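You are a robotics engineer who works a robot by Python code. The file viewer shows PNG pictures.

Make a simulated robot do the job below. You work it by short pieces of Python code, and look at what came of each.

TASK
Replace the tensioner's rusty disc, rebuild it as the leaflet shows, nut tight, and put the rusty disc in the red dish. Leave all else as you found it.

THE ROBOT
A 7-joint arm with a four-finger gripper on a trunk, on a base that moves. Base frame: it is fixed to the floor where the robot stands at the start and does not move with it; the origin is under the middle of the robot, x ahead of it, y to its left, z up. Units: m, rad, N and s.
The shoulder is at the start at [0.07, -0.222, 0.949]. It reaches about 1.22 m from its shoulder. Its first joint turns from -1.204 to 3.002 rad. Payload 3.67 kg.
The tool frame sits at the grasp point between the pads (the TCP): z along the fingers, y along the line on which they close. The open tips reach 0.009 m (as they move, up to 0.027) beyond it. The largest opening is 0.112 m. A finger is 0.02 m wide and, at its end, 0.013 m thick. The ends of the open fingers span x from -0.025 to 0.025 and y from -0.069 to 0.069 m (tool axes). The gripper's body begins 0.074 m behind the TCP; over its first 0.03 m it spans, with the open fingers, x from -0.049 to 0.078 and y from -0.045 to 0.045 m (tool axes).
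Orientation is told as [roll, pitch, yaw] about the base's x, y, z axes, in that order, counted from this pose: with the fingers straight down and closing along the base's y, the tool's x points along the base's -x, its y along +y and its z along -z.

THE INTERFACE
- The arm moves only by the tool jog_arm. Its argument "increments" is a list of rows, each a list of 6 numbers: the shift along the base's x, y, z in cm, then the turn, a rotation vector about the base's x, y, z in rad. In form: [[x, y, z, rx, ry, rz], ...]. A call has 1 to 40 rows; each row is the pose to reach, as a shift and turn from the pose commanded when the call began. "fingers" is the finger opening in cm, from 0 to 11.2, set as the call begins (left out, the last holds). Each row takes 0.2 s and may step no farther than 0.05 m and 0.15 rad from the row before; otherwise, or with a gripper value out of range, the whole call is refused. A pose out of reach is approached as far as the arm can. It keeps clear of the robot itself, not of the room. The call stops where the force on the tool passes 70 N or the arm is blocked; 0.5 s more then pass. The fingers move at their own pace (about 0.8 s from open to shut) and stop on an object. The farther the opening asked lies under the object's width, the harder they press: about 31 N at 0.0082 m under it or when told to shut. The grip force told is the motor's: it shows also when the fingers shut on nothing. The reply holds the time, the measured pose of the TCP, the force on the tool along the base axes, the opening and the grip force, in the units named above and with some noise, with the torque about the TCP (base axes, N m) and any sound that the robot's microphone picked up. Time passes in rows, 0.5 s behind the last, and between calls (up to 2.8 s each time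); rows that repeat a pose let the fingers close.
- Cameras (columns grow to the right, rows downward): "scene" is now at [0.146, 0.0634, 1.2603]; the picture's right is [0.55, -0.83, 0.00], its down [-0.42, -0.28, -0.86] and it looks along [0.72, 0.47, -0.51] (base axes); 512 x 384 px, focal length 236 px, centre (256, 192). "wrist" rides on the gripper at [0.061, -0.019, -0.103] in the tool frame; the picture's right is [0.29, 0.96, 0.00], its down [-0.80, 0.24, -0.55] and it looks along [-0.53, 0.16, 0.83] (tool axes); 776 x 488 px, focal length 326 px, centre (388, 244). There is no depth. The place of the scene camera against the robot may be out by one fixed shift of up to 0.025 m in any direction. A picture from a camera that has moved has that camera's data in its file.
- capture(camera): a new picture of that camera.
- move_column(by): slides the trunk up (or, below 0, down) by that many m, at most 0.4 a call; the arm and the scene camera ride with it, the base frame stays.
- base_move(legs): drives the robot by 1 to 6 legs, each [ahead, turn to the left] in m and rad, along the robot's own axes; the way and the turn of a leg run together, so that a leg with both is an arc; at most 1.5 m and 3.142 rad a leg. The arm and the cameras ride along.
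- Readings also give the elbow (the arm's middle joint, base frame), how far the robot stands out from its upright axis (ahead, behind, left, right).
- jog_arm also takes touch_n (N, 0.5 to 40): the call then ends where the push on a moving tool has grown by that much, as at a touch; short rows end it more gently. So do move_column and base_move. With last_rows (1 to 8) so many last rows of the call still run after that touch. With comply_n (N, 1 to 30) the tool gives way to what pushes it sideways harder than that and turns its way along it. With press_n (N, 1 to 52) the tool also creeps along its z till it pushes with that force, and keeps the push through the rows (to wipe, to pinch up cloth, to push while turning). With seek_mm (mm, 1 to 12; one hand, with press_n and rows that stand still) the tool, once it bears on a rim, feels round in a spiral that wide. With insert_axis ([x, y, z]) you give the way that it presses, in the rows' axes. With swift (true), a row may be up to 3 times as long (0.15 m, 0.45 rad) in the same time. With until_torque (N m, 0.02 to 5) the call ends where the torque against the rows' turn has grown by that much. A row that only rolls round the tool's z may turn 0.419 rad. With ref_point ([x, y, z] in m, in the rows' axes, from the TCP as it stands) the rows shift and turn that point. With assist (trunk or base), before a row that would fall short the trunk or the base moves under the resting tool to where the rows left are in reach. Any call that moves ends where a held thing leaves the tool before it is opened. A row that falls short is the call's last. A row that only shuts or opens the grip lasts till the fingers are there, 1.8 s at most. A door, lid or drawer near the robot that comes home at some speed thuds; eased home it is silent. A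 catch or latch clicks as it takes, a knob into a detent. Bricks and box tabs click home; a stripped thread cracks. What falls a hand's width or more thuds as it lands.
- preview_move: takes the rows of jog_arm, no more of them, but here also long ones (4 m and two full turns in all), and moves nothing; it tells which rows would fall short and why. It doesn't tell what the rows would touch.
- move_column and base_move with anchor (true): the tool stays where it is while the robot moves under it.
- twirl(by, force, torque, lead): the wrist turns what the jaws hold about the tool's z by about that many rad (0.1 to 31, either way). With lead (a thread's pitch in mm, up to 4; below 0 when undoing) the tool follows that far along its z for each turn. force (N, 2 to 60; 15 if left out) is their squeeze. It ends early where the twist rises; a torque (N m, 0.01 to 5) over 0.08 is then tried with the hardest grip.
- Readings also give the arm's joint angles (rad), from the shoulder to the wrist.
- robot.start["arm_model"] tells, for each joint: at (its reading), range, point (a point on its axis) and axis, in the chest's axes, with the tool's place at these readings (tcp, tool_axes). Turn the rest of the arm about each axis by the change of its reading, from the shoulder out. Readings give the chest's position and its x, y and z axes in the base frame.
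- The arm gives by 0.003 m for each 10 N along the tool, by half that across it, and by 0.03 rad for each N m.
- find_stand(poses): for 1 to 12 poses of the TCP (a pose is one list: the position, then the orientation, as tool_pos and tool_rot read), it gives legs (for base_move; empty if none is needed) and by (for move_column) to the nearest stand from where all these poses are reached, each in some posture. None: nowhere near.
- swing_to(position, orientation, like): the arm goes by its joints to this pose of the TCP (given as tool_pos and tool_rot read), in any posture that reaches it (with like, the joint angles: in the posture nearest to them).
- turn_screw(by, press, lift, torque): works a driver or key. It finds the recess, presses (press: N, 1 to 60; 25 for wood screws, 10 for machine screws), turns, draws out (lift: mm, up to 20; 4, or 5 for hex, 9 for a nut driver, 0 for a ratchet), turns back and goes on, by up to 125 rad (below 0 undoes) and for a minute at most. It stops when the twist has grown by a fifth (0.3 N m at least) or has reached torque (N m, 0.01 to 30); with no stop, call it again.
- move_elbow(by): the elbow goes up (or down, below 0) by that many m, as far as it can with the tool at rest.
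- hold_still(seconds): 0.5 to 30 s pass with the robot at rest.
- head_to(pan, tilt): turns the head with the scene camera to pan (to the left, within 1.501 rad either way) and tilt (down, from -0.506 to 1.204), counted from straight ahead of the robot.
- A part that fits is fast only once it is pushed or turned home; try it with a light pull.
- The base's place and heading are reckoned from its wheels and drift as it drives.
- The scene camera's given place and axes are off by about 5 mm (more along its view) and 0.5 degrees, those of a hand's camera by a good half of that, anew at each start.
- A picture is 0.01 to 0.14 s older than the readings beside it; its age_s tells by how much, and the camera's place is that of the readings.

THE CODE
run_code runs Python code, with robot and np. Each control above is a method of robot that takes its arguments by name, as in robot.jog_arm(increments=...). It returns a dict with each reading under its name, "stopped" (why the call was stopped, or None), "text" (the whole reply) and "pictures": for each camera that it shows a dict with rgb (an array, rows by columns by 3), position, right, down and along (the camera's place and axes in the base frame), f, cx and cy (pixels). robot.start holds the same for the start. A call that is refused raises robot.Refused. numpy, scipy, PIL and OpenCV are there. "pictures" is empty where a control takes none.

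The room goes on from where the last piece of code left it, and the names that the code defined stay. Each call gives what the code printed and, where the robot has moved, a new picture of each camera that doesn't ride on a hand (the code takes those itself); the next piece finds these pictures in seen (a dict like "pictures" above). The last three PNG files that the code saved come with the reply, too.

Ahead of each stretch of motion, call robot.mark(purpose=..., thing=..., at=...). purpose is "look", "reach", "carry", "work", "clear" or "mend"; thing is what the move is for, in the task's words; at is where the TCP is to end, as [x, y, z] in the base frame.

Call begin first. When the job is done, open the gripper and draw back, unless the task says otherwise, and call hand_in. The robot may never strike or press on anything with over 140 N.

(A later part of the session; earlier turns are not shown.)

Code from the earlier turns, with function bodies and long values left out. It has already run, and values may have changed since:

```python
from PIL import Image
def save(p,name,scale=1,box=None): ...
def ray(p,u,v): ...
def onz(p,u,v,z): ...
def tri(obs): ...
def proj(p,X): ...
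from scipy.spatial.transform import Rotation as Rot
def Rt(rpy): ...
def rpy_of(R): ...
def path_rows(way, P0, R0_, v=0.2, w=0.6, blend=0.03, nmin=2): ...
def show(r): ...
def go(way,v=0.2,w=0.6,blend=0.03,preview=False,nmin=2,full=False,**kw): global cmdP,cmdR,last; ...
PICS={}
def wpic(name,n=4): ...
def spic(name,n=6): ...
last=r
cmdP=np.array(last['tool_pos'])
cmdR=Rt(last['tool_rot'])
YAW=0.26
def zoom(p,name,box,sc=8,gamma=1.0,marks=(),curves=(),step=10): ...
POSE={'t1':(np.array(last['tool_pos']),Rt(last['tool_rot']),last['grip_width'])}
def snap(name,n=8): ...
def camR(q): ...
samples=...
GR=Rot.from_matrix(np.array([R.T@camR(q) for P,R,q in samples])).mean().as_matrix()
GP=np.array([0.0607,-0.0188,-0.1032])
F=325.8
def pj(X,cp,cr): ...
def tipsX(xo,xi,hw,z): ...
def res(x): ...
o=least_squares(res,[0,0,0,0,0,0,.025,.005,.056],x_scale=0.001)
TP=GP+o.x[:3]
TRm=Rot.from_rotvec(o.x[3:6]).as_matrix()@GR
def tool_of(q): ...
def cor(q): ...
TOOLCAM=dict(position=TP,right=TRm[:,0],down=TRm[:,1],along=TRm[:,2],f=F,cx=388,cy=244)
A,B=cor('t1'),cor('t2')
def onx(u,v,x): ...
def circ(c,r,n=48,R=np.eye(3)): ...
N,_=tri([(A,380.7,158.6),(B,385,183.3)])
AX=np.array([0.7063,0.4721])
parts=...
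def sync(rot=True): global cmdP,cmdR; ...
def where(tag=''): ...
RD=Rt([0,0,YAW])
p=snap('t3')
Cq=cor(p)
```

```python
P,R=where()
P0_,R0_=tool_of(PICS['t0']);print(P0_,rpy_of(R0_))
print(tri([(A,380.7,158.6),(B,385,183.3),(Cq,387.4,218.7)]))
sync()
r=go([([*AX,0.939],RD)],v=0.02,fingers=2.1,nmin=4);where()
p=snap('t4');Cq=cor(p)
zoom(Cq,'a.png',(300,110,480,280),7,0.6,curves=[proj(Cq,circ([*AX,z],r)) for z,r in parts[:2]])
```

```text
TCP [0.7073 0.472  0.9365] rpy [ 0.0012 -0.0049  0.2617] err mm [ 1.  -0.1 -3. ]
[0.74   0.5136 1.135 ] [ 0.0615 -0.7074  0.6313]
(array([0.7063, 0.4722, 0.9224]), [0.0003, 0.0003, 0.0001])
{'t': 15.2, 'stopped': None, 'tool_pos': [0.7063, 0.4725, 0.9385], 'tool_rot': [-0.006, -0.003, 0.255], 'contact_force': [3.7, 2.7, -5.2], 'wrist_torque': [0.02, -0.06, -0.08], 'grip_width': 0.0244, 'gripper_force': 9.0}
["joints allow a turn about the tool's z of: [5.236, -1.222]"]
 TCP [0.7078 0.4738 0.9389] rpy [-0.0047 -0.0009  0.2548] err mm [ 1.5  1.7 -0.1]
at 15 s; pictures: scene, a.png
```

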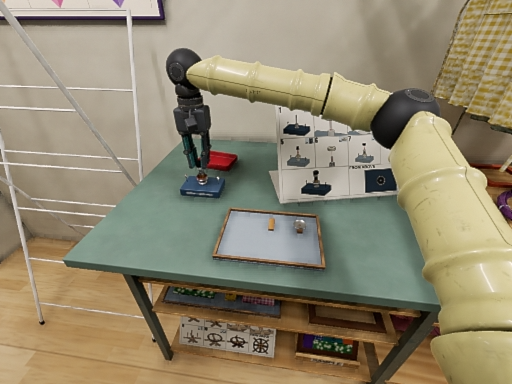

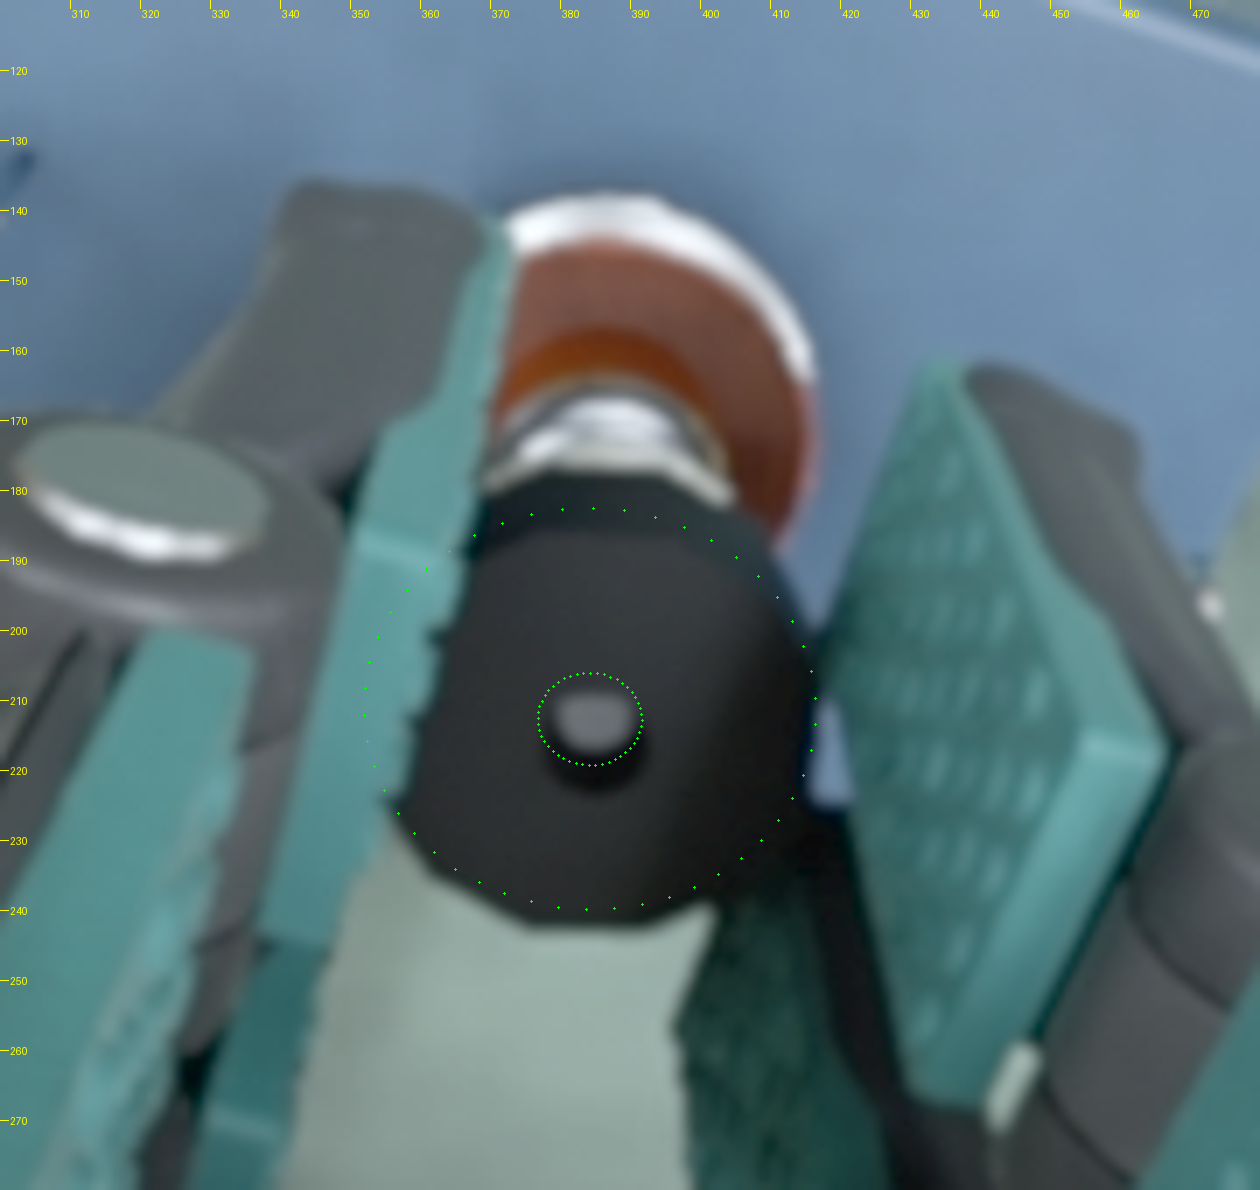

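```python
AM=robot.start['arm_model']
def fk(r):
    P=np.array(AM['tcp']);R=np.array(AM['tool_axes']).T
    for i in range(6,-1,-1):
        M=Rot.from_rotvec(np.array(AM['axis'][i])*(r['joint angles'][i]-AM['at'][i])).as_matrix();c=np.array(AM['point'][i])
        P=c+M@(P-c);R=M@R
    Ch=np.array(r['chest axes']).T
    return np.array(r['chest position'])+Ch@P,Ch@R
P,R=fk(last);print(P,rpy_of(R));print(last['text'])
where()
def cam_from(q,P,R):
    if isinstance(q,str): q=PICS[q]
    c=R@TRm;return dict(q,position=np.array(P)+R@TP,right=c[:,0],down=c[:,1],along=c[:,2])
def cor2(n): return cam_from(n,POSE[n][0],POSE[n][1])
obs=[('t1',380.7,158.6),('t2',385,183.3),('t3',387.4,218.7),('t4',384.8,216)]
print(tri([(cor2(n),u,v) for n,u,v in obs]),tri([(cor(n),u,v) for n,u,v in obs]))
print(robot.capture(camera='wrist')['taken'])
save(PICS['t3'],'a.png',2);save(PICS['t4'],'b.png',2)
```

```text
[0.7074 0.4726 0.9383] [-0.0045 -0.      0.2543]
t: 15.2
tool_pos: [0.7063, 0.4725, 0.9385]
tool_rot: [-0.006, -0.003, 0.255]
contact_force: [3.7, 2.7, -5.2]
wrist_torque: [0.02, -0.06, -0.08]
grip_width: 0.0244
gripper_force: 9.0
joint angles: [1.868, 0.426, 1.553, 1.501, 1.833, 1.698, -1.712]
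elbow: [0.7247, -0.0031, 1.0916]
joints allow a turn about the tool's z of: [5.236, -1.222]
trunk travel left (down, up): [-0.397, 0.443]
robot x, y, heading: [0.0531, 0.0283, 0.594]
stands out: [0.847, 0.28, 0.3, 0.484]
chest position: [0.0546, 0.03, 0.9496]
chest axes: [[0.8281, 0.5607, -0.0008], [-0.5607, 0.8281, 0.0005], [0.0009, 0.0001, 1.0]]
head pan, tilt: [-0.222, 0.6]
 TCP [0.7078 0.4738 0.9389] rpy [-0.0047 -0.0009  0.2548] err mm [ 1.5  1.7 -0.1]
(array([0.7065, 0.4724, 0.9197]), [0.0004, 0.0007, 0.0006, 0.0006]) (array([0.7067, 0.4725, 0.9221]), [0.0003, 0.0006, 0.0002, 0.0009])
at 15 s; pictures: a.png, b.png
```

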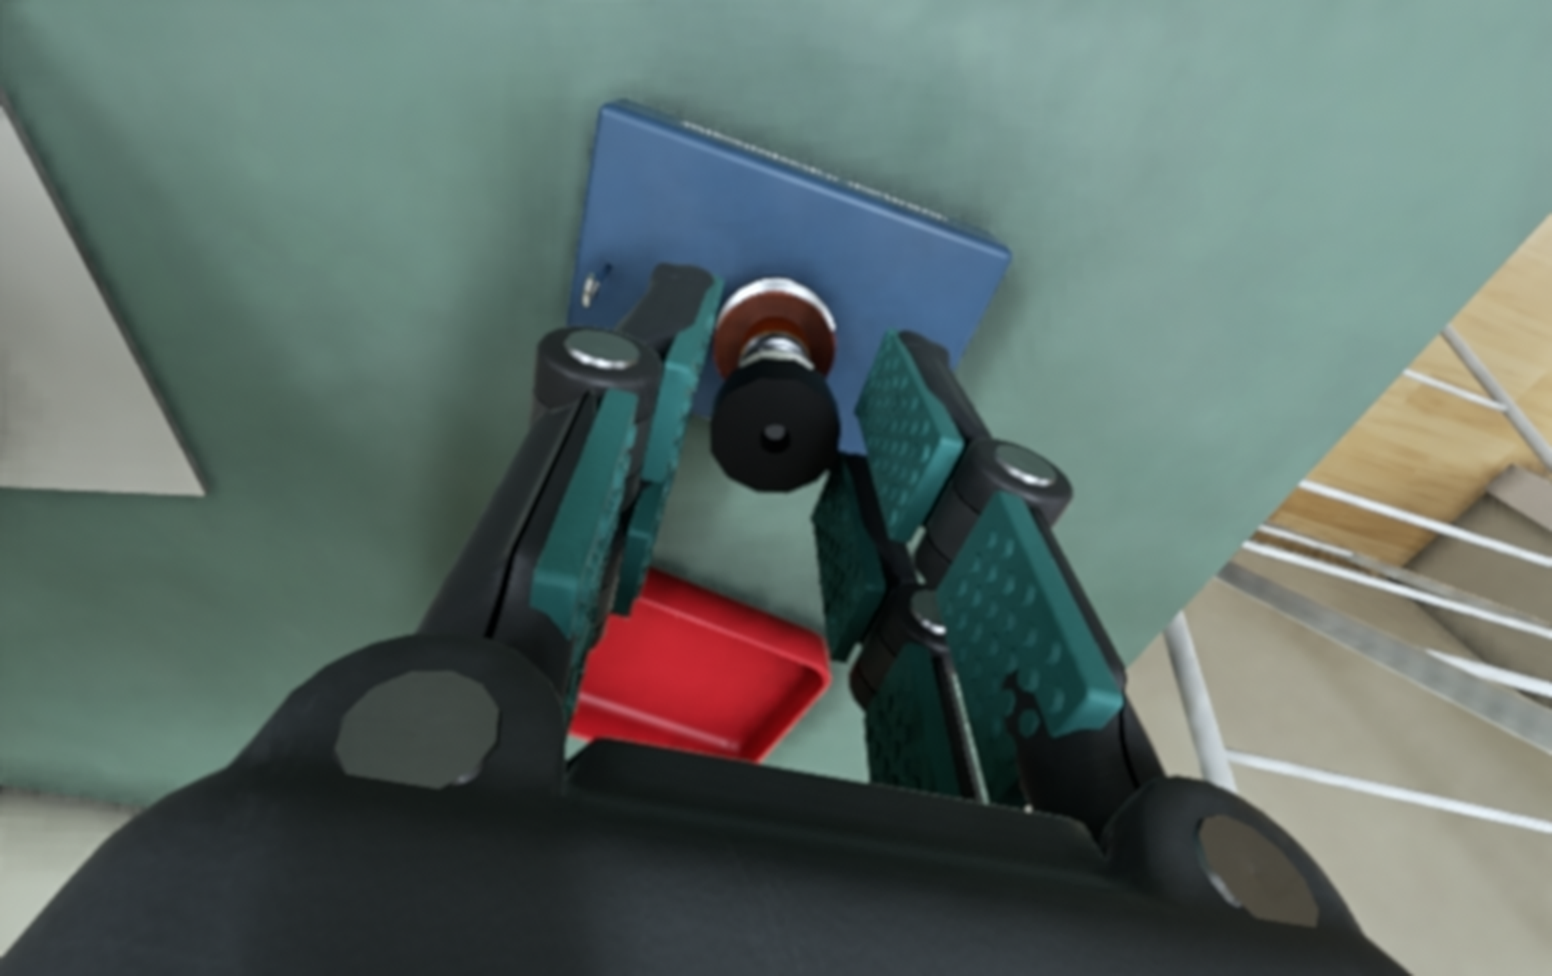

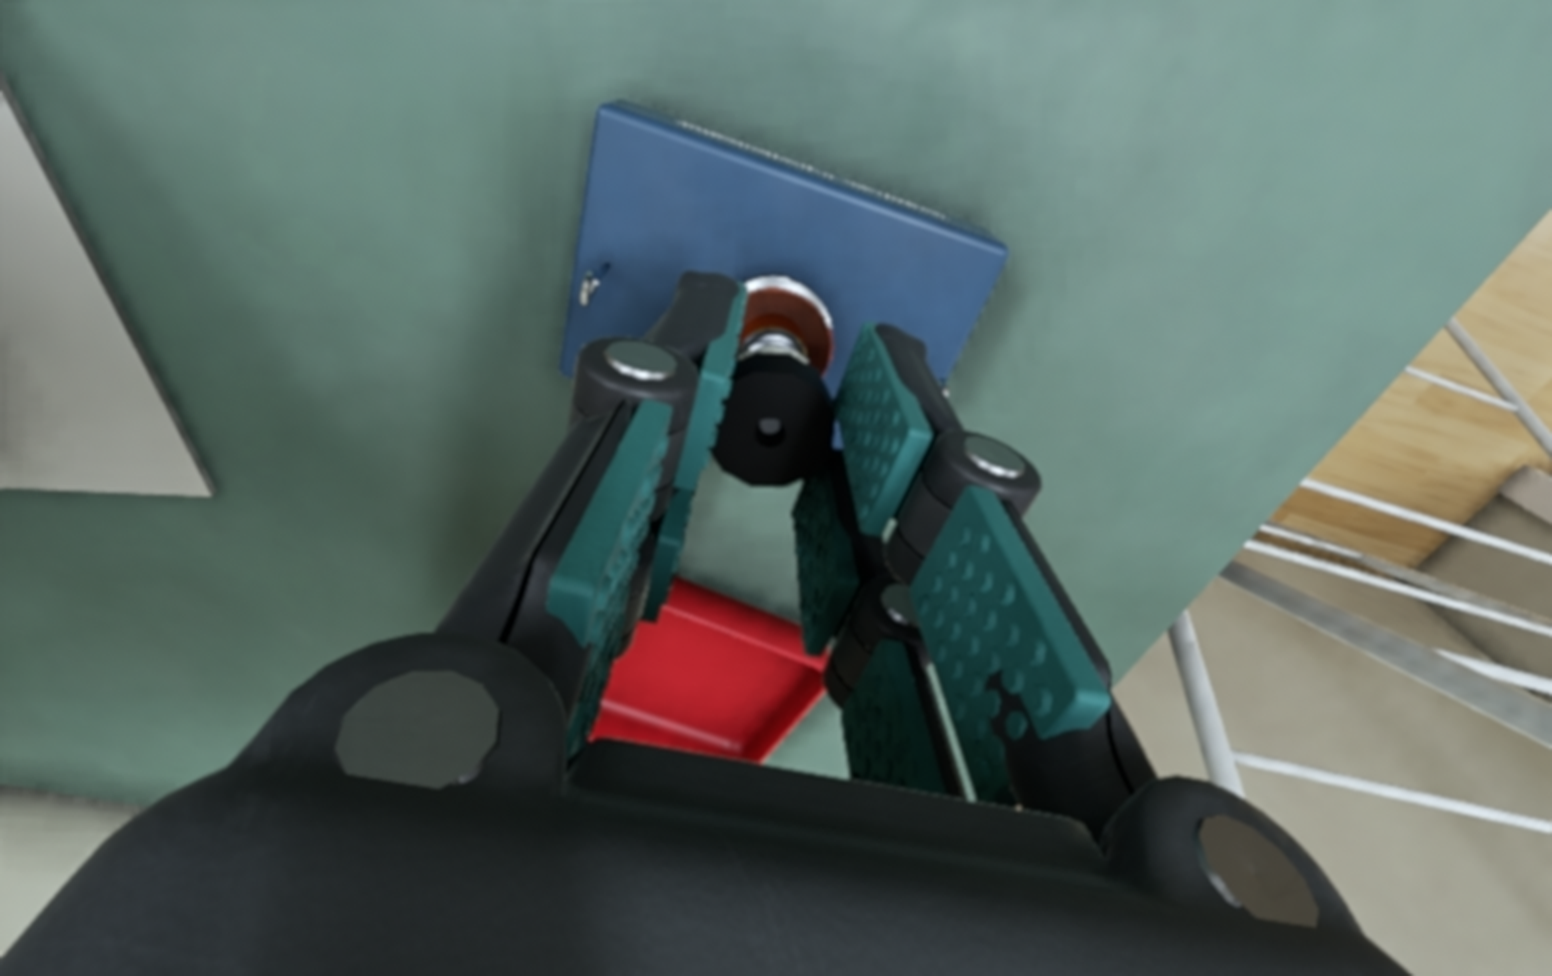

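```python
cmdP=np.array([0.7053,0.4717,0.9396]);cmdR=Rt([-0.0025,0.0013,0.257])
AX=np.array([0.7063,0.4723])
robot.mark(purpose='work',thing="tensioner's nut",at=[*AX,0.947])
r=go([([*AX,0.9386],RD)],v=0.02,nmin=1)
r=robot.twirl(by=-6.28,force=15,torque=0.3,lead=-1.5);last=r
print(r['text'])
p=snap('t5');save(p,'w.png',2)
```

```text
{'t': 15.9, 'stopped': None, 'tool_pos': [0.7065, 0.4725, 0.9384], 'tool_rot': [-0.004, -0.003, 0.256], 'contact_force': [2.8, 1.2, -3.3], 'wrist_torque': [-0.01, -0.08, -0.02], 'grip_width': 0.0244, 'gripper_force': 9.5}
["joints allow a turn about the tool's z of: [5.236, -1.222]"]
t: 34.2
tool_pos: [0.709, 0.4722, 0.9408]
tool_rot: [-0.001, 0.002, 0.266]
contact_force: [-0.3, -1.0, -1.0]
mean force: [0.54, 0.28, -1.55]
wrist_torque: [0.01, -0.01, 0.02]
grip_width: 0.0366
gripper_force: 0.0
joint angles: [1.948, 0.421, 1.44, 1.496, 1.911, 1.627, -1.749]
elbow: [0.716, -0.0081, 1.125]
trunk travel left (down, up): [-0.397, 0.443]
robot x, y, heading: [0.0531, 0.0283, 0.594]
stands out: [0.847, 0.28, 0.3, 0.487]
chest position: [0.0542, 0.0299, 0.9497]
chest axes: [[0.8279, 0.5608, -0.0004], [-0.5608, 0.8279, 0.0003], [0.0005, -0.0001, 1.0]]
head pan, tilt: [-0.222, 0.6]
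fingers rolled: -6.283
strokes: 3
at 34 s; pictures: scene, w.png
```

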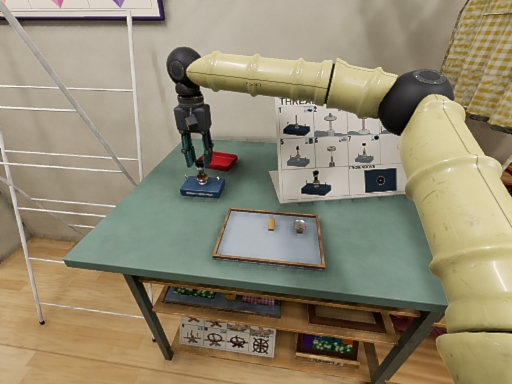

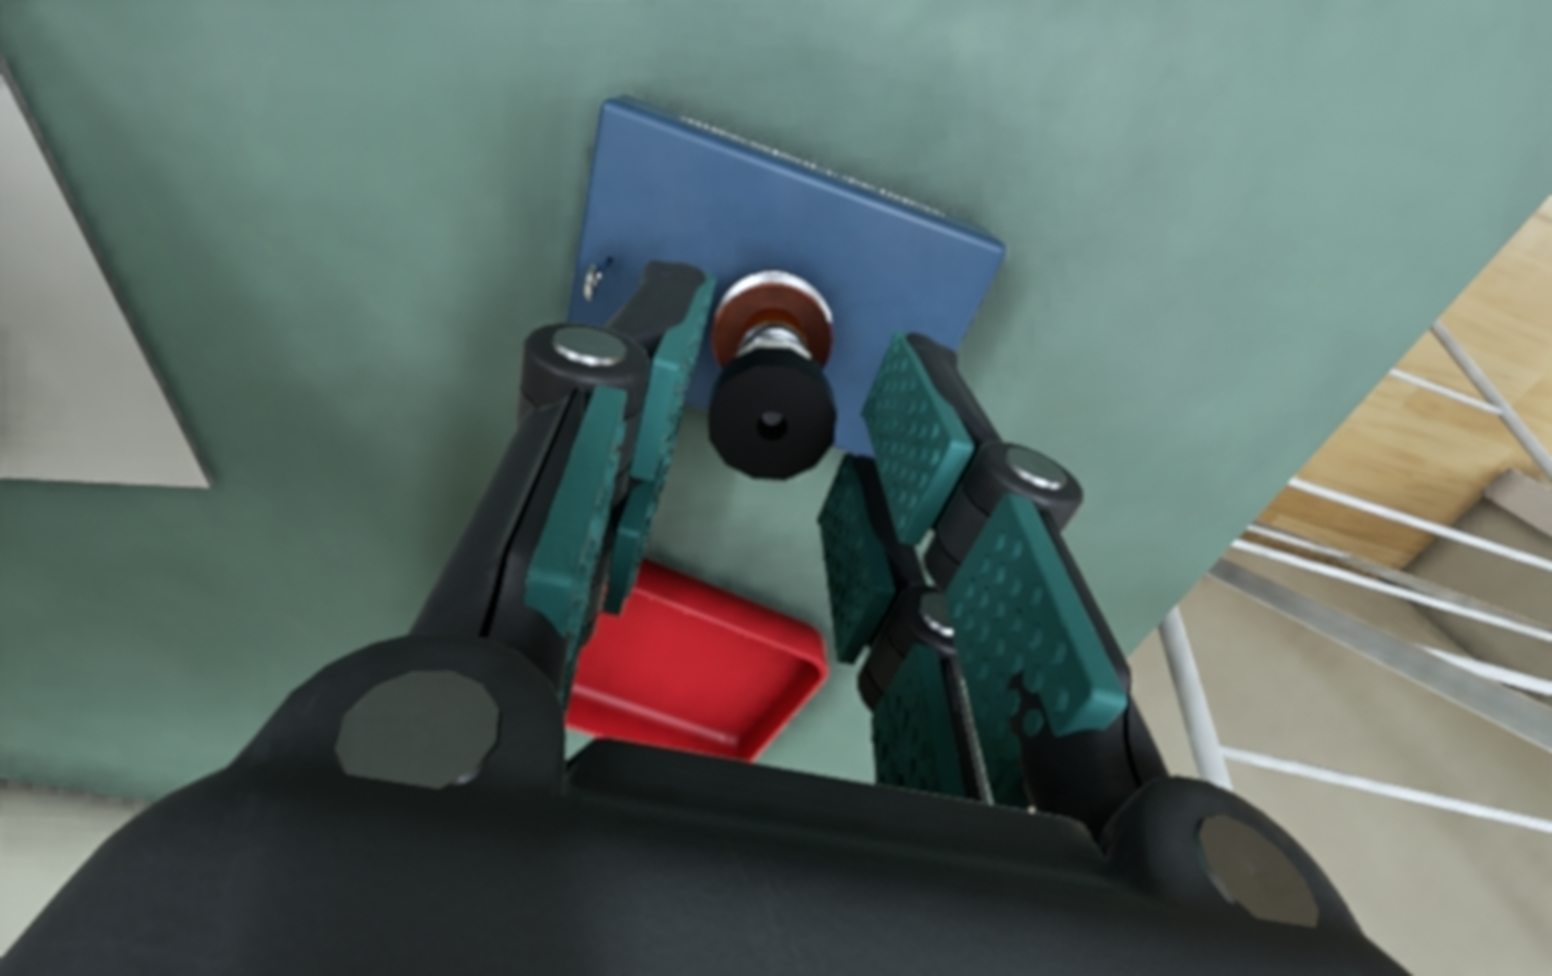

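```python
ims=[]
for n,(u,v) in (('t3',(387,219)),('t5',(386,213))):
    q=cor(n);zoom(q,'tmp.png',(u-40,v-85,u+40,v+35),9,0.5,curves=[proj(q,circ([*AX,z],r)) for z,r in [(0.9224,0.003),(0.878,0.016)]]);ims.append(np.array(Image.open('tmp.png')))
import os;os.remove('tmp.png')
Image.fromarray(np.hstack(ims)).save('a.png');where()
```

```text
TCP [0.7088 0.4729 0.9407] rpy [-0.0016  0.0022  0.2642] err mm [2.5 0.6 2.1]
at 34 s; pictures: a.png
```

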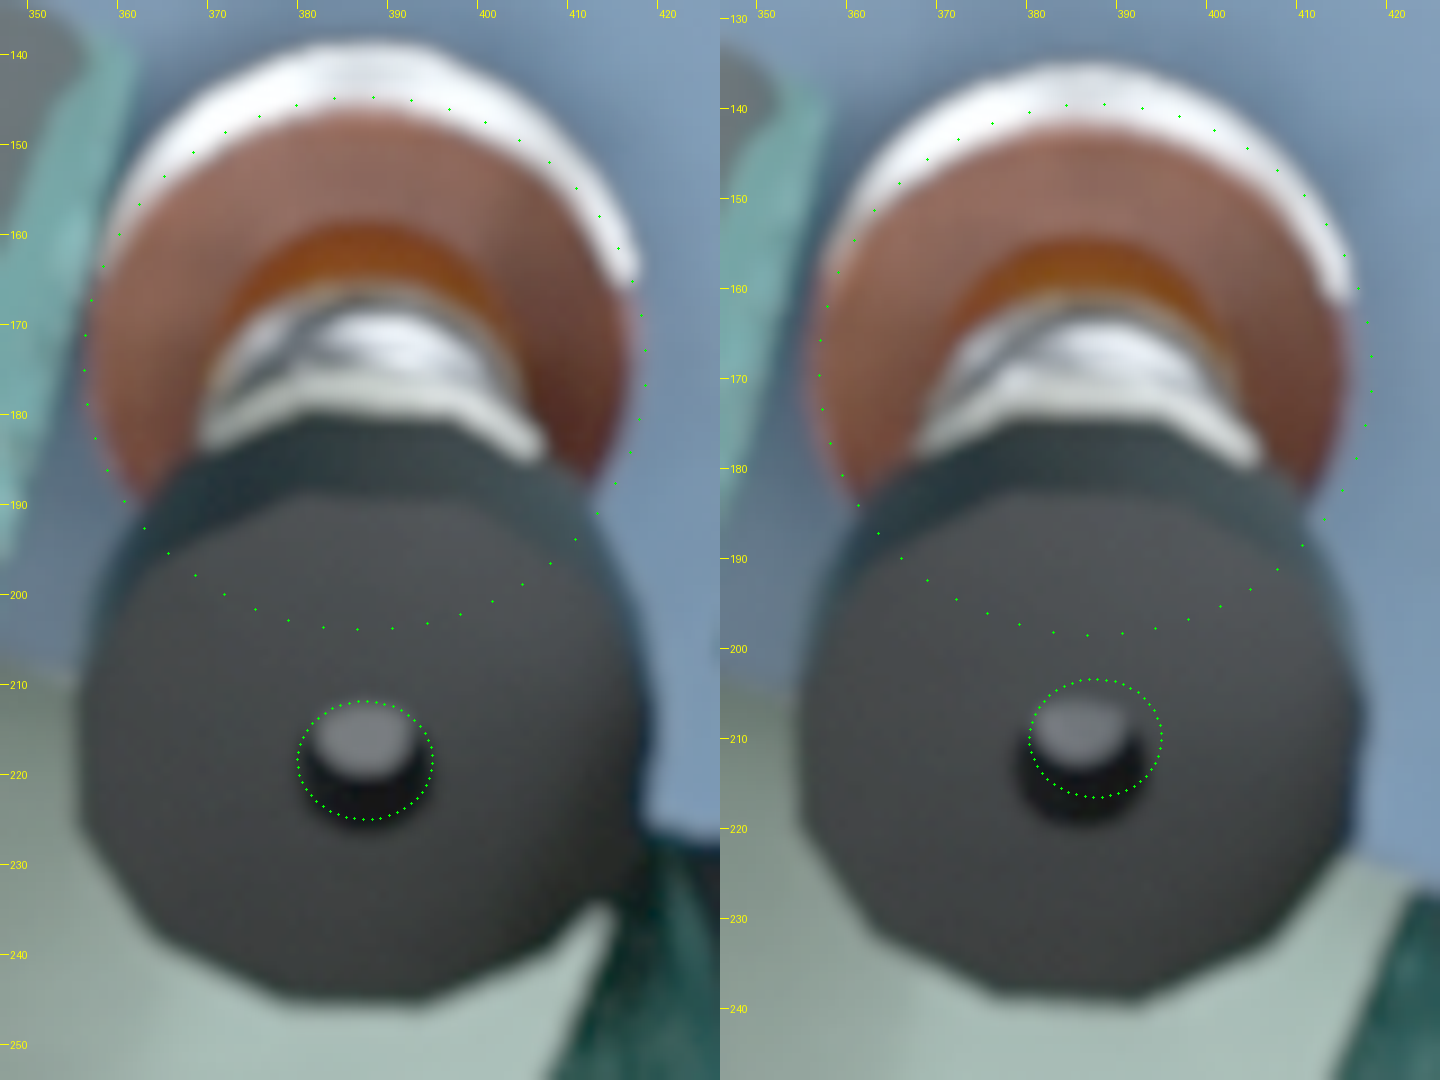

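```python
print('t3',onz(TOOLCAM,387.4,218.7,0.9364-0.9224),'t4',onz(TOOLCAM,384.8,216,0.9385-0.9224),'t5',onz(TOOLCAM,385.8,212.9,0.9408-0.9238))
off=onz(TOOLCAM,385.8,212.9,0.9408-0.9238)
if np.hypot(*off[:2])<0.002:
    r=robot.twirl(by=-31,force=15,torque=0.3,lead=-1.5);last=r
    print(r['text'])
    p=snap('t6');save(p,'w.png',2)
```

```text
t3 [0.001  0.0004 0.014 ] t4 [ 0.0008 -0.0006  0.0161] t5 [ 0.0018 -0.0005  0.017 ]
t: 84.9
tool_pos: [0.7086, 0.4724, 0.9512]
tool_rot: [-0.006, 0.017, 1.145]
contact_force: [-1.3, 1.4, -0.4]
wrist_torque: [0.0, 0.05, -0.01]
grip_width: 0.0241
gripper_force: 30.9
joint angles: [1.948, 0.414, 1.456, 1.478, 1.911, 1.658, -2.634]
elbow: [0.7137, -0.0049, 1.1263]
trunk travel left (down, up): [-0.397, 0.443]
robot x, y, heading: [0.0531, 0.0283, 0.594]
stands out: [0.849, 0.28, 0.3, 0.482]
chest position: [0.0542, 0.0302, 0.9484]
chest axes: [[0.8279, 0.5609, -0.0002], [-0.5609, 0.8279, 0.0002], [0.0003, -0.0001, 1.0]]
head pan, tilt: [-0.222, 0.6]
fingers rolled: -19.722
strokes: 7
stopped: it has come off its thread and is still held
at 85 s; pictures: scene, w.png
```

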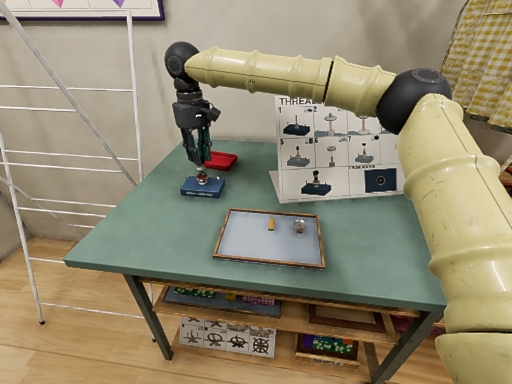

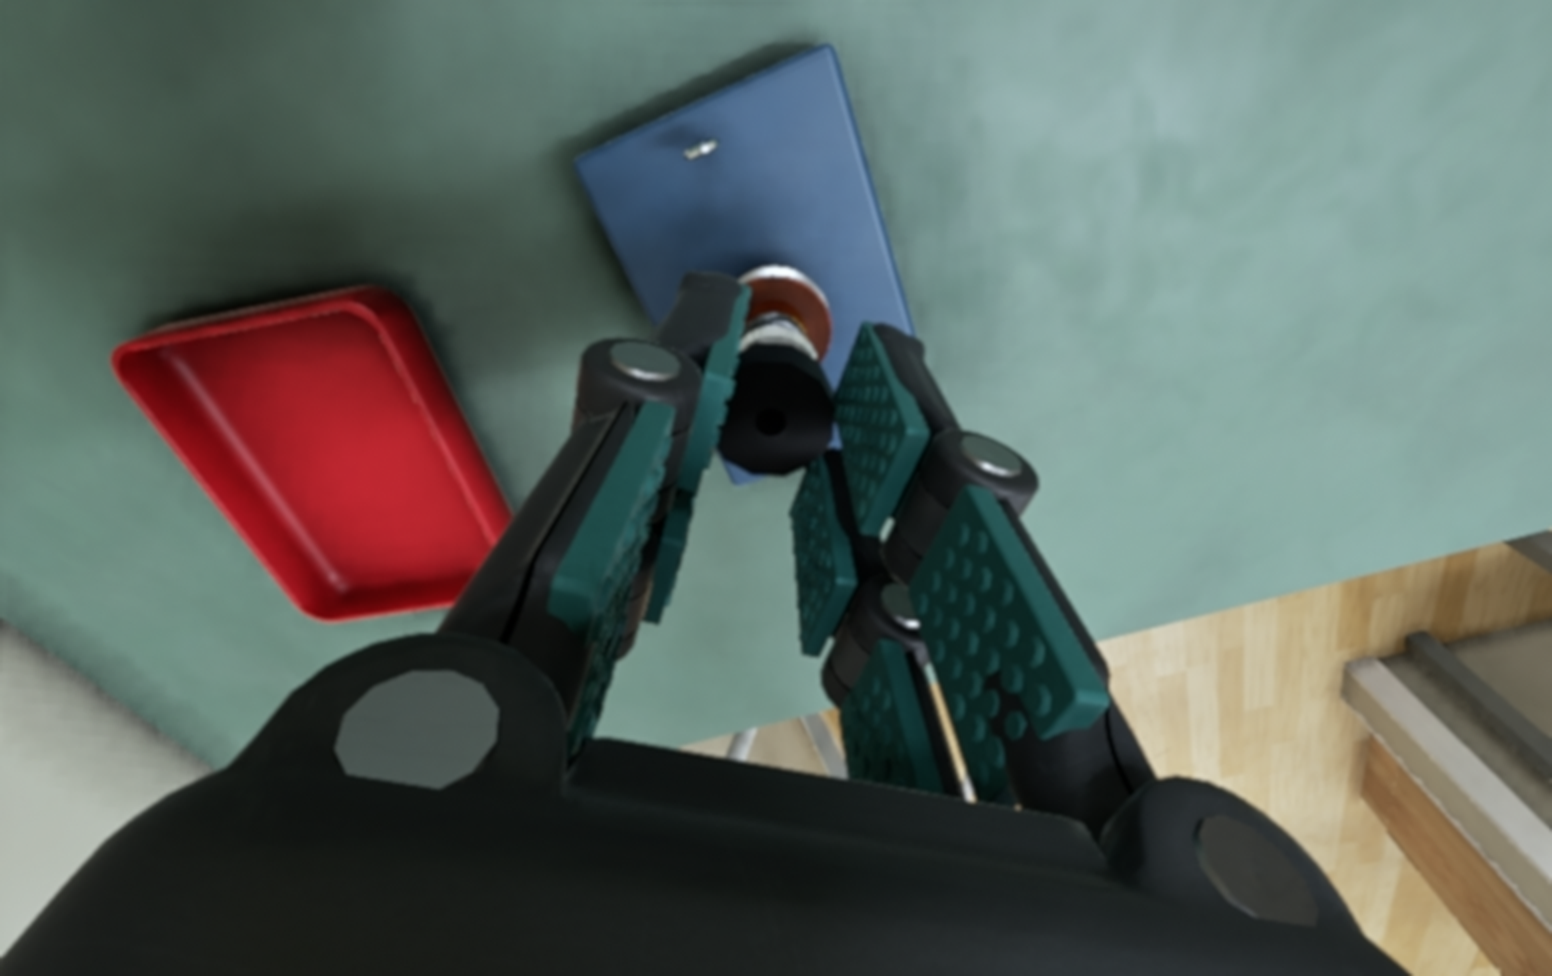

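```python
print(onx(385,211,0))
def resync():
    global cmdP,cmdR
    P,R=tool_of(robot.capture(camera='wrist')['pictures']['wrist'])
    cmdP=0.75*np.array(last['tool_pos'])+0.25*P;cmdR=Rot.from_matrix(np.array([R,Rt(last['tool_rot'])])).mean().as_matrix()
resync()
FL=np.array([0.642,0.348]);U=-np.array([np.cos(YAW),np.sin(YAW)]);V=np.array([np.sin(YAW),-np.cos(YAW)])
SL={k:FL+u*U+v*V for k,(u,v) in dict(sleeve=(0.042,0.058),spring=(0.085,0.058),washer=(0.128,0.058),nut=(0.128,0.125)).items()};print(SL)
robot.mark(purpose='carry',thing="tensioner's nut",at=[*SL['nut'],0.865])
r=go([([*cmdP[:2],0.978],None),([*(0.75*SL['nut']+0.25*AX),0.955],RD),([*SL['nut'],0.89],RD)],v=0.18,blend=0.015);where()
p=snap('n1');save(p,'w.png',2)
```

```text
[ 0.     -0.0003  0.0219]
{'sleeve': array([0.6163, 0.2812]), 'spring': array([0.5748, 0.2701]), 'washer': array([0.5332, 0.259 ]), 'nut': array([0.5504, 0.1943])}
{'t': 88.0, 'stopped': None, 'tool_pos': [0.5498, 0.1944, 0.8905], 'tool_rot': [-0.001, -0.001, 0.265], 'contact_force': [-0.4, -0.5, -0.2], 'wrist_torque': [0.01, -0.02, -0.01], 'grip_width': 0.0241, 'gripper_force': 30.7}
["joints allow a turn about the tool's z of: [5.236, -1.571]"]
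 TCP [0.5489 0.1944 0.8903] rpy [0.0011 0.0002 0.2641] err mm [-1.5  0.1  0.3]
at 88 s; pictures: scene, w.png
```

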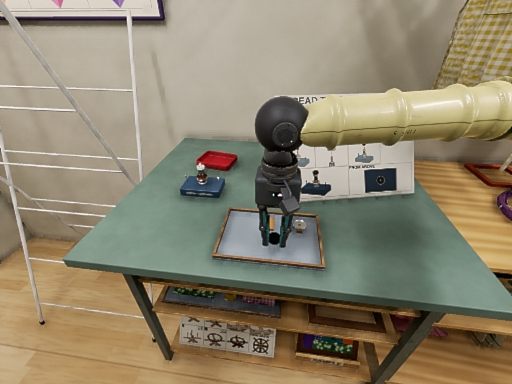

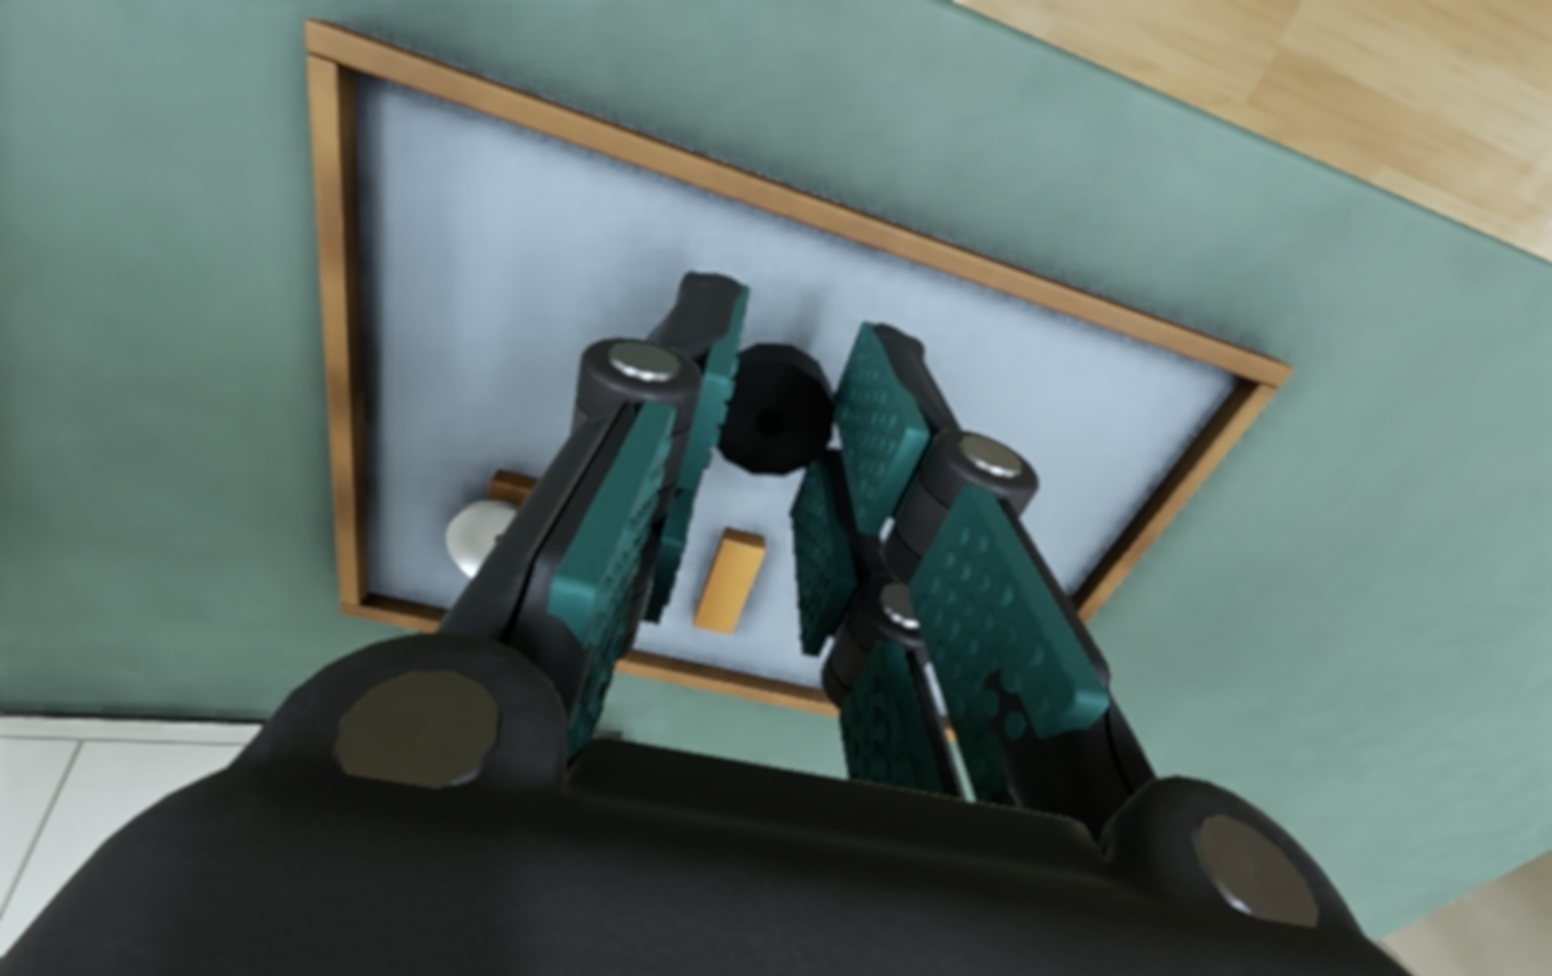

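```python
q=cor2('n1')
for n,(u,v),z in [('NR',(305,19),.842),('NL',(1293,369),.842),('FR',(341,613),.842),('blk',(730,587),.84),('disc',(492,540),.846)]: print(n,onz(q,u/2,v/2,z))
r=go([([*SL['nut'],0.858],RD)],v=0.015,touch_n=2.5);where()
p=snap('n2');save(p,'w.png',2)
```

```text
NR [0.5358 0.0842 0.842 ]
NL [0.4823 0.3021 0.842 ]
FR [0.6903 0.1222 0.842 ]
blk [0.6182 0.2212 0.84  ]
disc [0.6332 0.1533 0.846 ]
{'t': 90.9, 'stopped': "stopped in row 12: the force on the tool changed by as much as was asked; the commanded pose now lies on the row's line, as far along as the tool got", 'tool_pos': [0.5511, 0.1943, 0.862], 'tool_rot': [-0.001, -0.001, 0.265], 'contact_force': [-0.9, -0.3, 1.2], 'wrist_torque': [-0.03, 0.02, -0.01], 'grip_width': 0.0241, 'gripper_force': 30.9}
["joints allow a turn about the tool's z of: [5.236, -1.571]"]
 TCP [0.5511 0.1951 0.8634] rpy [-0.     -0.0013  0.2633] err mm [0.  0.8 1.4]
at 91 s; pictures: scene, w.png
```

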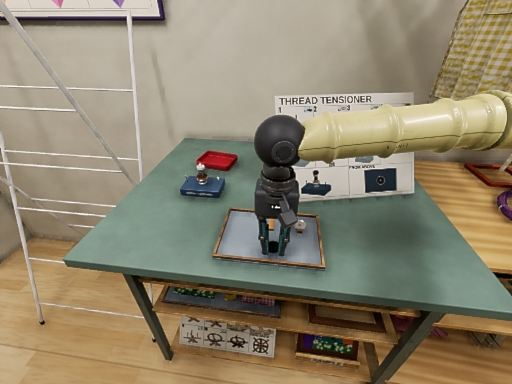

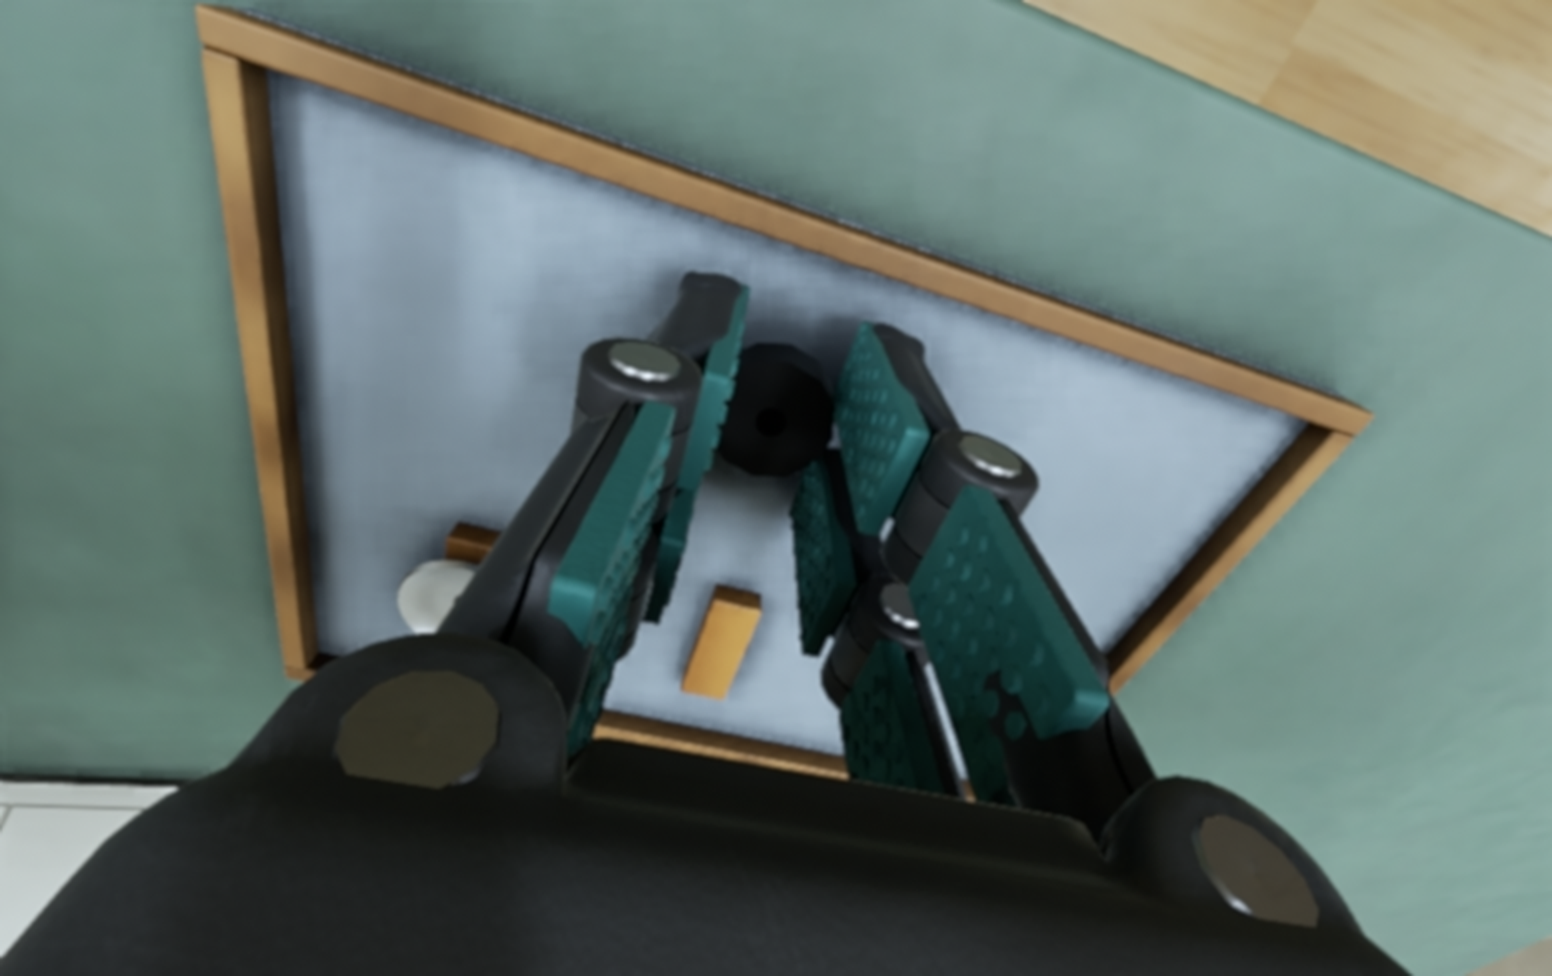

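```python
print(tri([(cor2('n1'),358/2,75/2),(cor2('n2'),268/2,73/2)]),tri([(cor2('n1'),1238/2,377/2),(cor2('n2'),1308/2,424/2)]))
cmdP=np.array([*SL['nut'],0.8618]);cmdR=RD
ZN=0.862
def go(way,v=0.18,w=0.6,blend=0.02,preview=False,nmin=2,full=False,pre=0,post=0,**kw):
    global cmdP,cmdR,last
    rows,P,R=path_rows(way,cmdP,cmdR,v,w,blend,nmin)
    rows=[[0.]*6]*pre+rows+[rows[-1]]*post
    if preview:
        print(len(rows),robot.preview_move(increments=rows)['text']);return
    r=robot.jog_arm(increments=rows,**kw);last=r
    if r['stopped']:
        if "row's line" in r['stopped']:
            pts=np.vstack([cmdP,cmdP+np.array(rows)[:,:3]/100]);tt=np.linspace(0,len(pts)-1,4000)
            dn=np.stack([np.interp(tt,np.arange(len(pts)),pts[:,k]) for k in range(3)],1)
            cmdP=dn[np.argmin(np.linalg.norm(dn-r['tool_pos'],axis=1))];cmdR=R
        else: resync()
    else: cmdP=P.copy();cmdR=R
    report(r,full);return r
def report(r,full=False):
    if full: print(r['text']);return
    show(r)
    ex=[l for l in r['text'].split('\n') if not any(l.startswith(k+':') for k in robot.start.keys()) and not l.startswith('joints allow')]
    if ex: print(ex)
    print('  meas-cmd mm',np.round((np.array(r['tool_pos'])-cmdP)*1000,1))
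def grip(wd,n=1):
    global last
    last=robot.jog_arm(increments=[[0.]*6]*n,fingers=wd);report(last);return last
def tray_to_post(sl,z,**kw):
    return go([([*sl,0.895],RD),([*(0.6*sl+0.4*AX),0.97],RD),([*(0.1*sl+0.9*AX),max(z,0.975)],RD),([*AX,z],RD)],**kw)
robot.mark(purpose='clear',thing="tensioner's nut",at=cmdP.tolist())
grip(3.4)
p=snap('n3');zoom(p,'b.png',(320,130,470,280),6,0.6)
robot.mark(purpose='reach',thing='white washer',at=[*AX,0.934])
r=tray_to_post(SL['nut'],0.96);where()
p=snap('w1');q=cor2('w1')
zoom(q,'a.png',(320,110,470,250),8,0.8,curves=[proj(q,circ([*AX,z],r)) for z,r in [(0.9185,0.0025),(0.9104,0.011),(0.878,0.016)]])
```

```text
(array([0.5418, 0.0915, 0.8352]), [0.0001, 0.0001]) (array([0.4906, 0.3121, 0.8199]), [0.0005, 0.0005])
{'t': 91.4, 'stopped': None, 'tool_pos': [0.5494, 0.1965, 0.8618], 'tool_rot': [0.0, -0.001, 0.256], 'contact_force': [0.6, 0.5, 0.1], 'wrist_torque': [0.0, 0.0, -0.01], 'grip_width': 0.0334, 'gripper_force': 0.1}
['mean force: [-0.11, 0.02, 0.11]']
  meas-cmd mm [-1.   2.2  0. ]
{'t': 94.5, 'stopped': None, 'tool_pos': [0.7053, 0.474, 0.9609], 'tool_rot': [0.0, 0.001, 0.256], 'contact_force': [0.7, -0.4, 0.9], 'wrist_torque': [0.01, -0.02, -0.03], 'grip_width': 0.0334, 'gripper_force': 0.2}
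  meas-cmd mm [-1.   1.7  0.9]
 TCP [0.7058 0.4726 0.9607] rpy [-0.0016  0.0017  0.2552] err mm [-0.5  0.3  0.7]
at 94 s; pictures: scene, b.png, a.png
```

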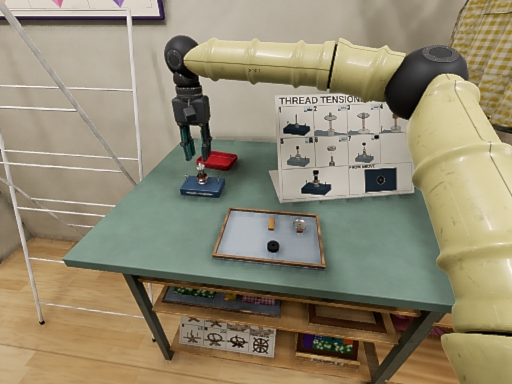

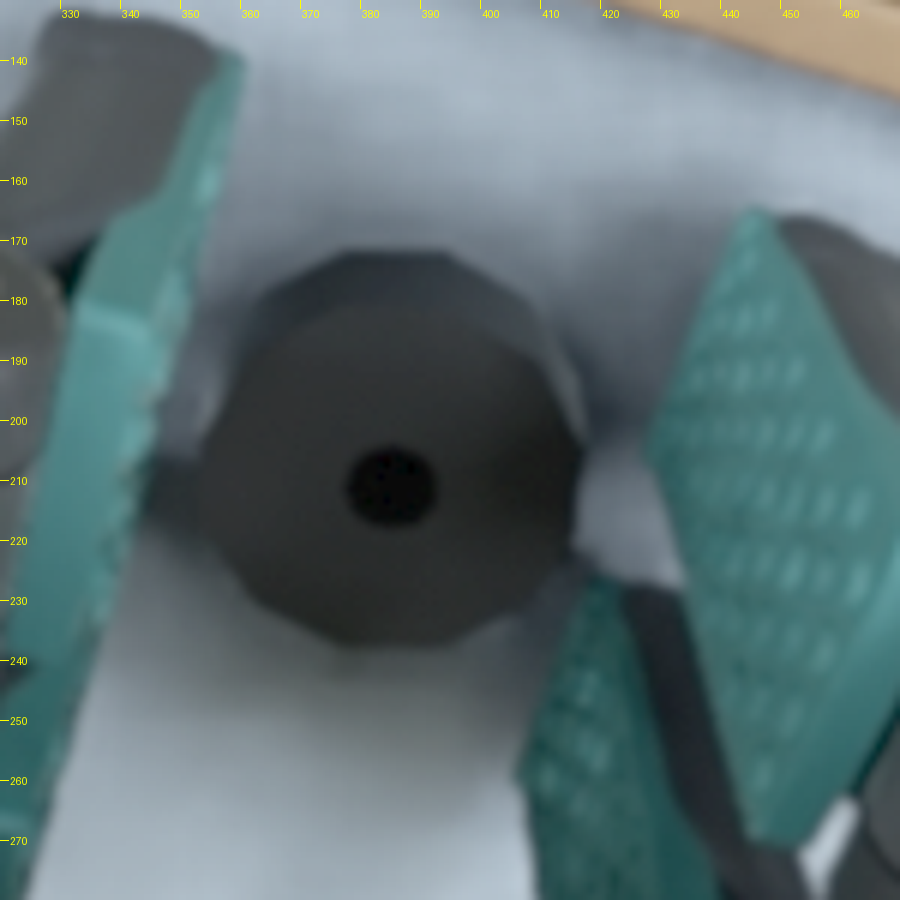

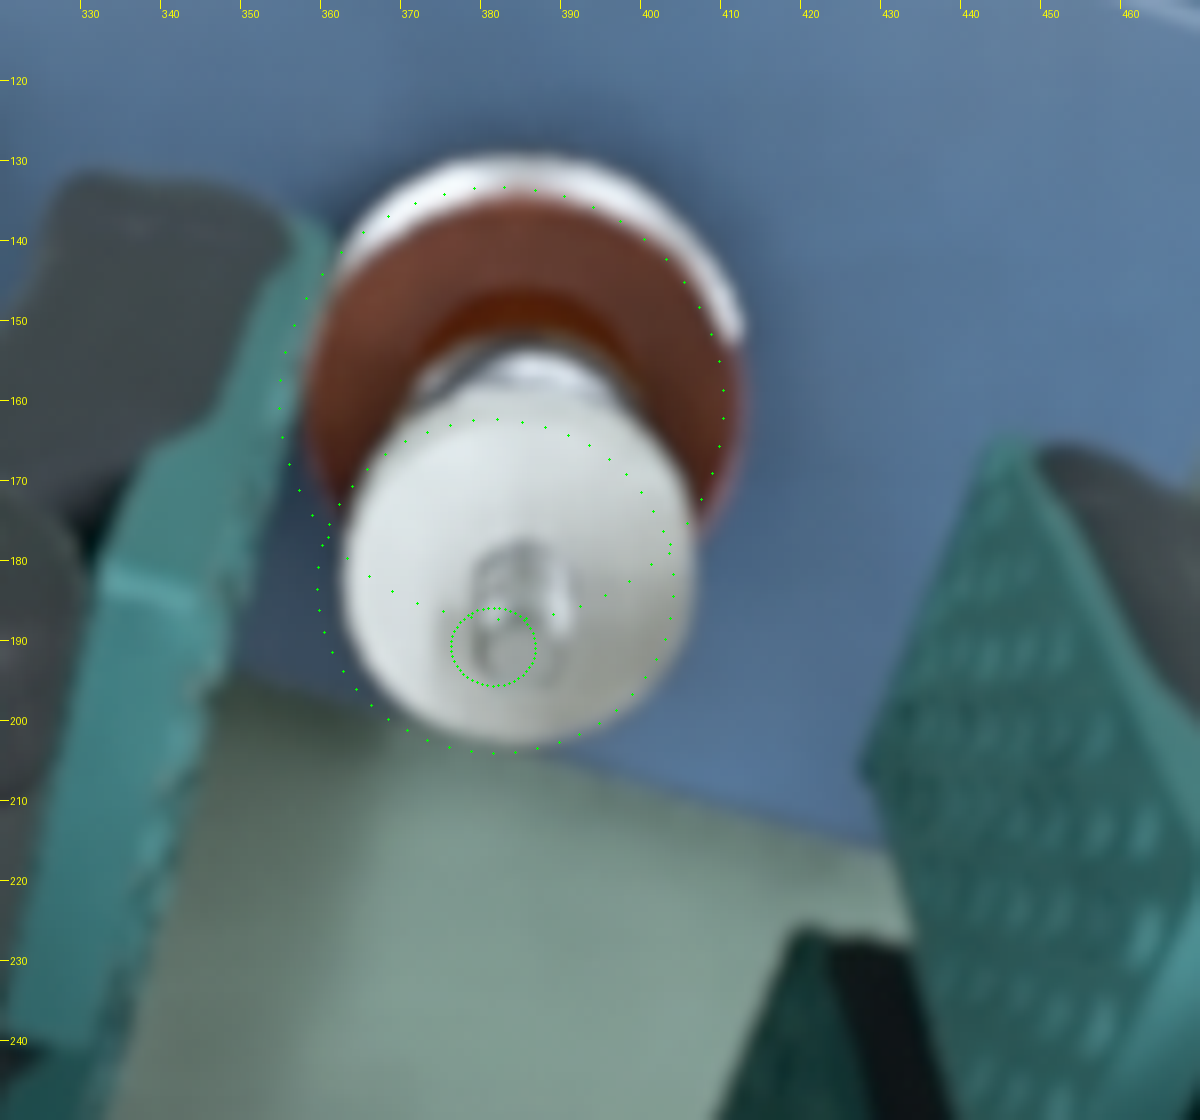

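```python
import cv2
def shift(a,b,box):
    ga=cv2.cvtColor(PICS[a]['rgb'],cv2.COLOR_RGB2GRAY)[box[1]:box[3],box[0]:box[2]].astype(np.float32);gb=cv2.cvtColor(PICS[b]['rgb'],cv2.COLOR_RGB2GRAY)[box[1]:box[3],box[0]:box[2]].astype(np.float32)
    cc,M=cv2.findTransformECC(ga,gb,np.eye(2,3,dtype=np.float32),cv2.MOTION_TRANSLATION);return M[:,2],cc
print(shift('n2','n3',(80,0,170,60)),shift('n2','n3',(630,180,710,250)),shift('n2','n3',(335,285,390,355)))
q=PICS['w1']
print('post top in tool frame',onz(TOOLCAM,384.6,191.3,0.9605-0.9185))
for nm,c in (('cmd',cam_from(q,cmdP,cmdR)),('read',cor2('w1')),('cam',cor('w1'))): print(nm,onz(c,384.6,191.3,0.9185),onz(c,384.8,182.7,0.9104))
save(q,'w.png',2)
```

```text
(array([-3.1731,  1.7089], dtype=float32), 0.9917282198029341) (array([ 0.8202, -2.412 ], dtype=float32), 0.9796844876041887) (array([0.3447, 0.1129], dtype=float32), 0.9075029967975251)
post top in tool frame [-0.0002 -0.0006  0.042 ]
cmd [0.7064 0.4717 0.9185] [0.7057 0.4712 0.9104]
read [0.7057 0.4736 0.9185] [0.7049 0.4731 0.9104]
cam [0.7061 0.472  0.9185] [0.7053 0.4716 0.9104]
at 94 s; pictures: w.png
```

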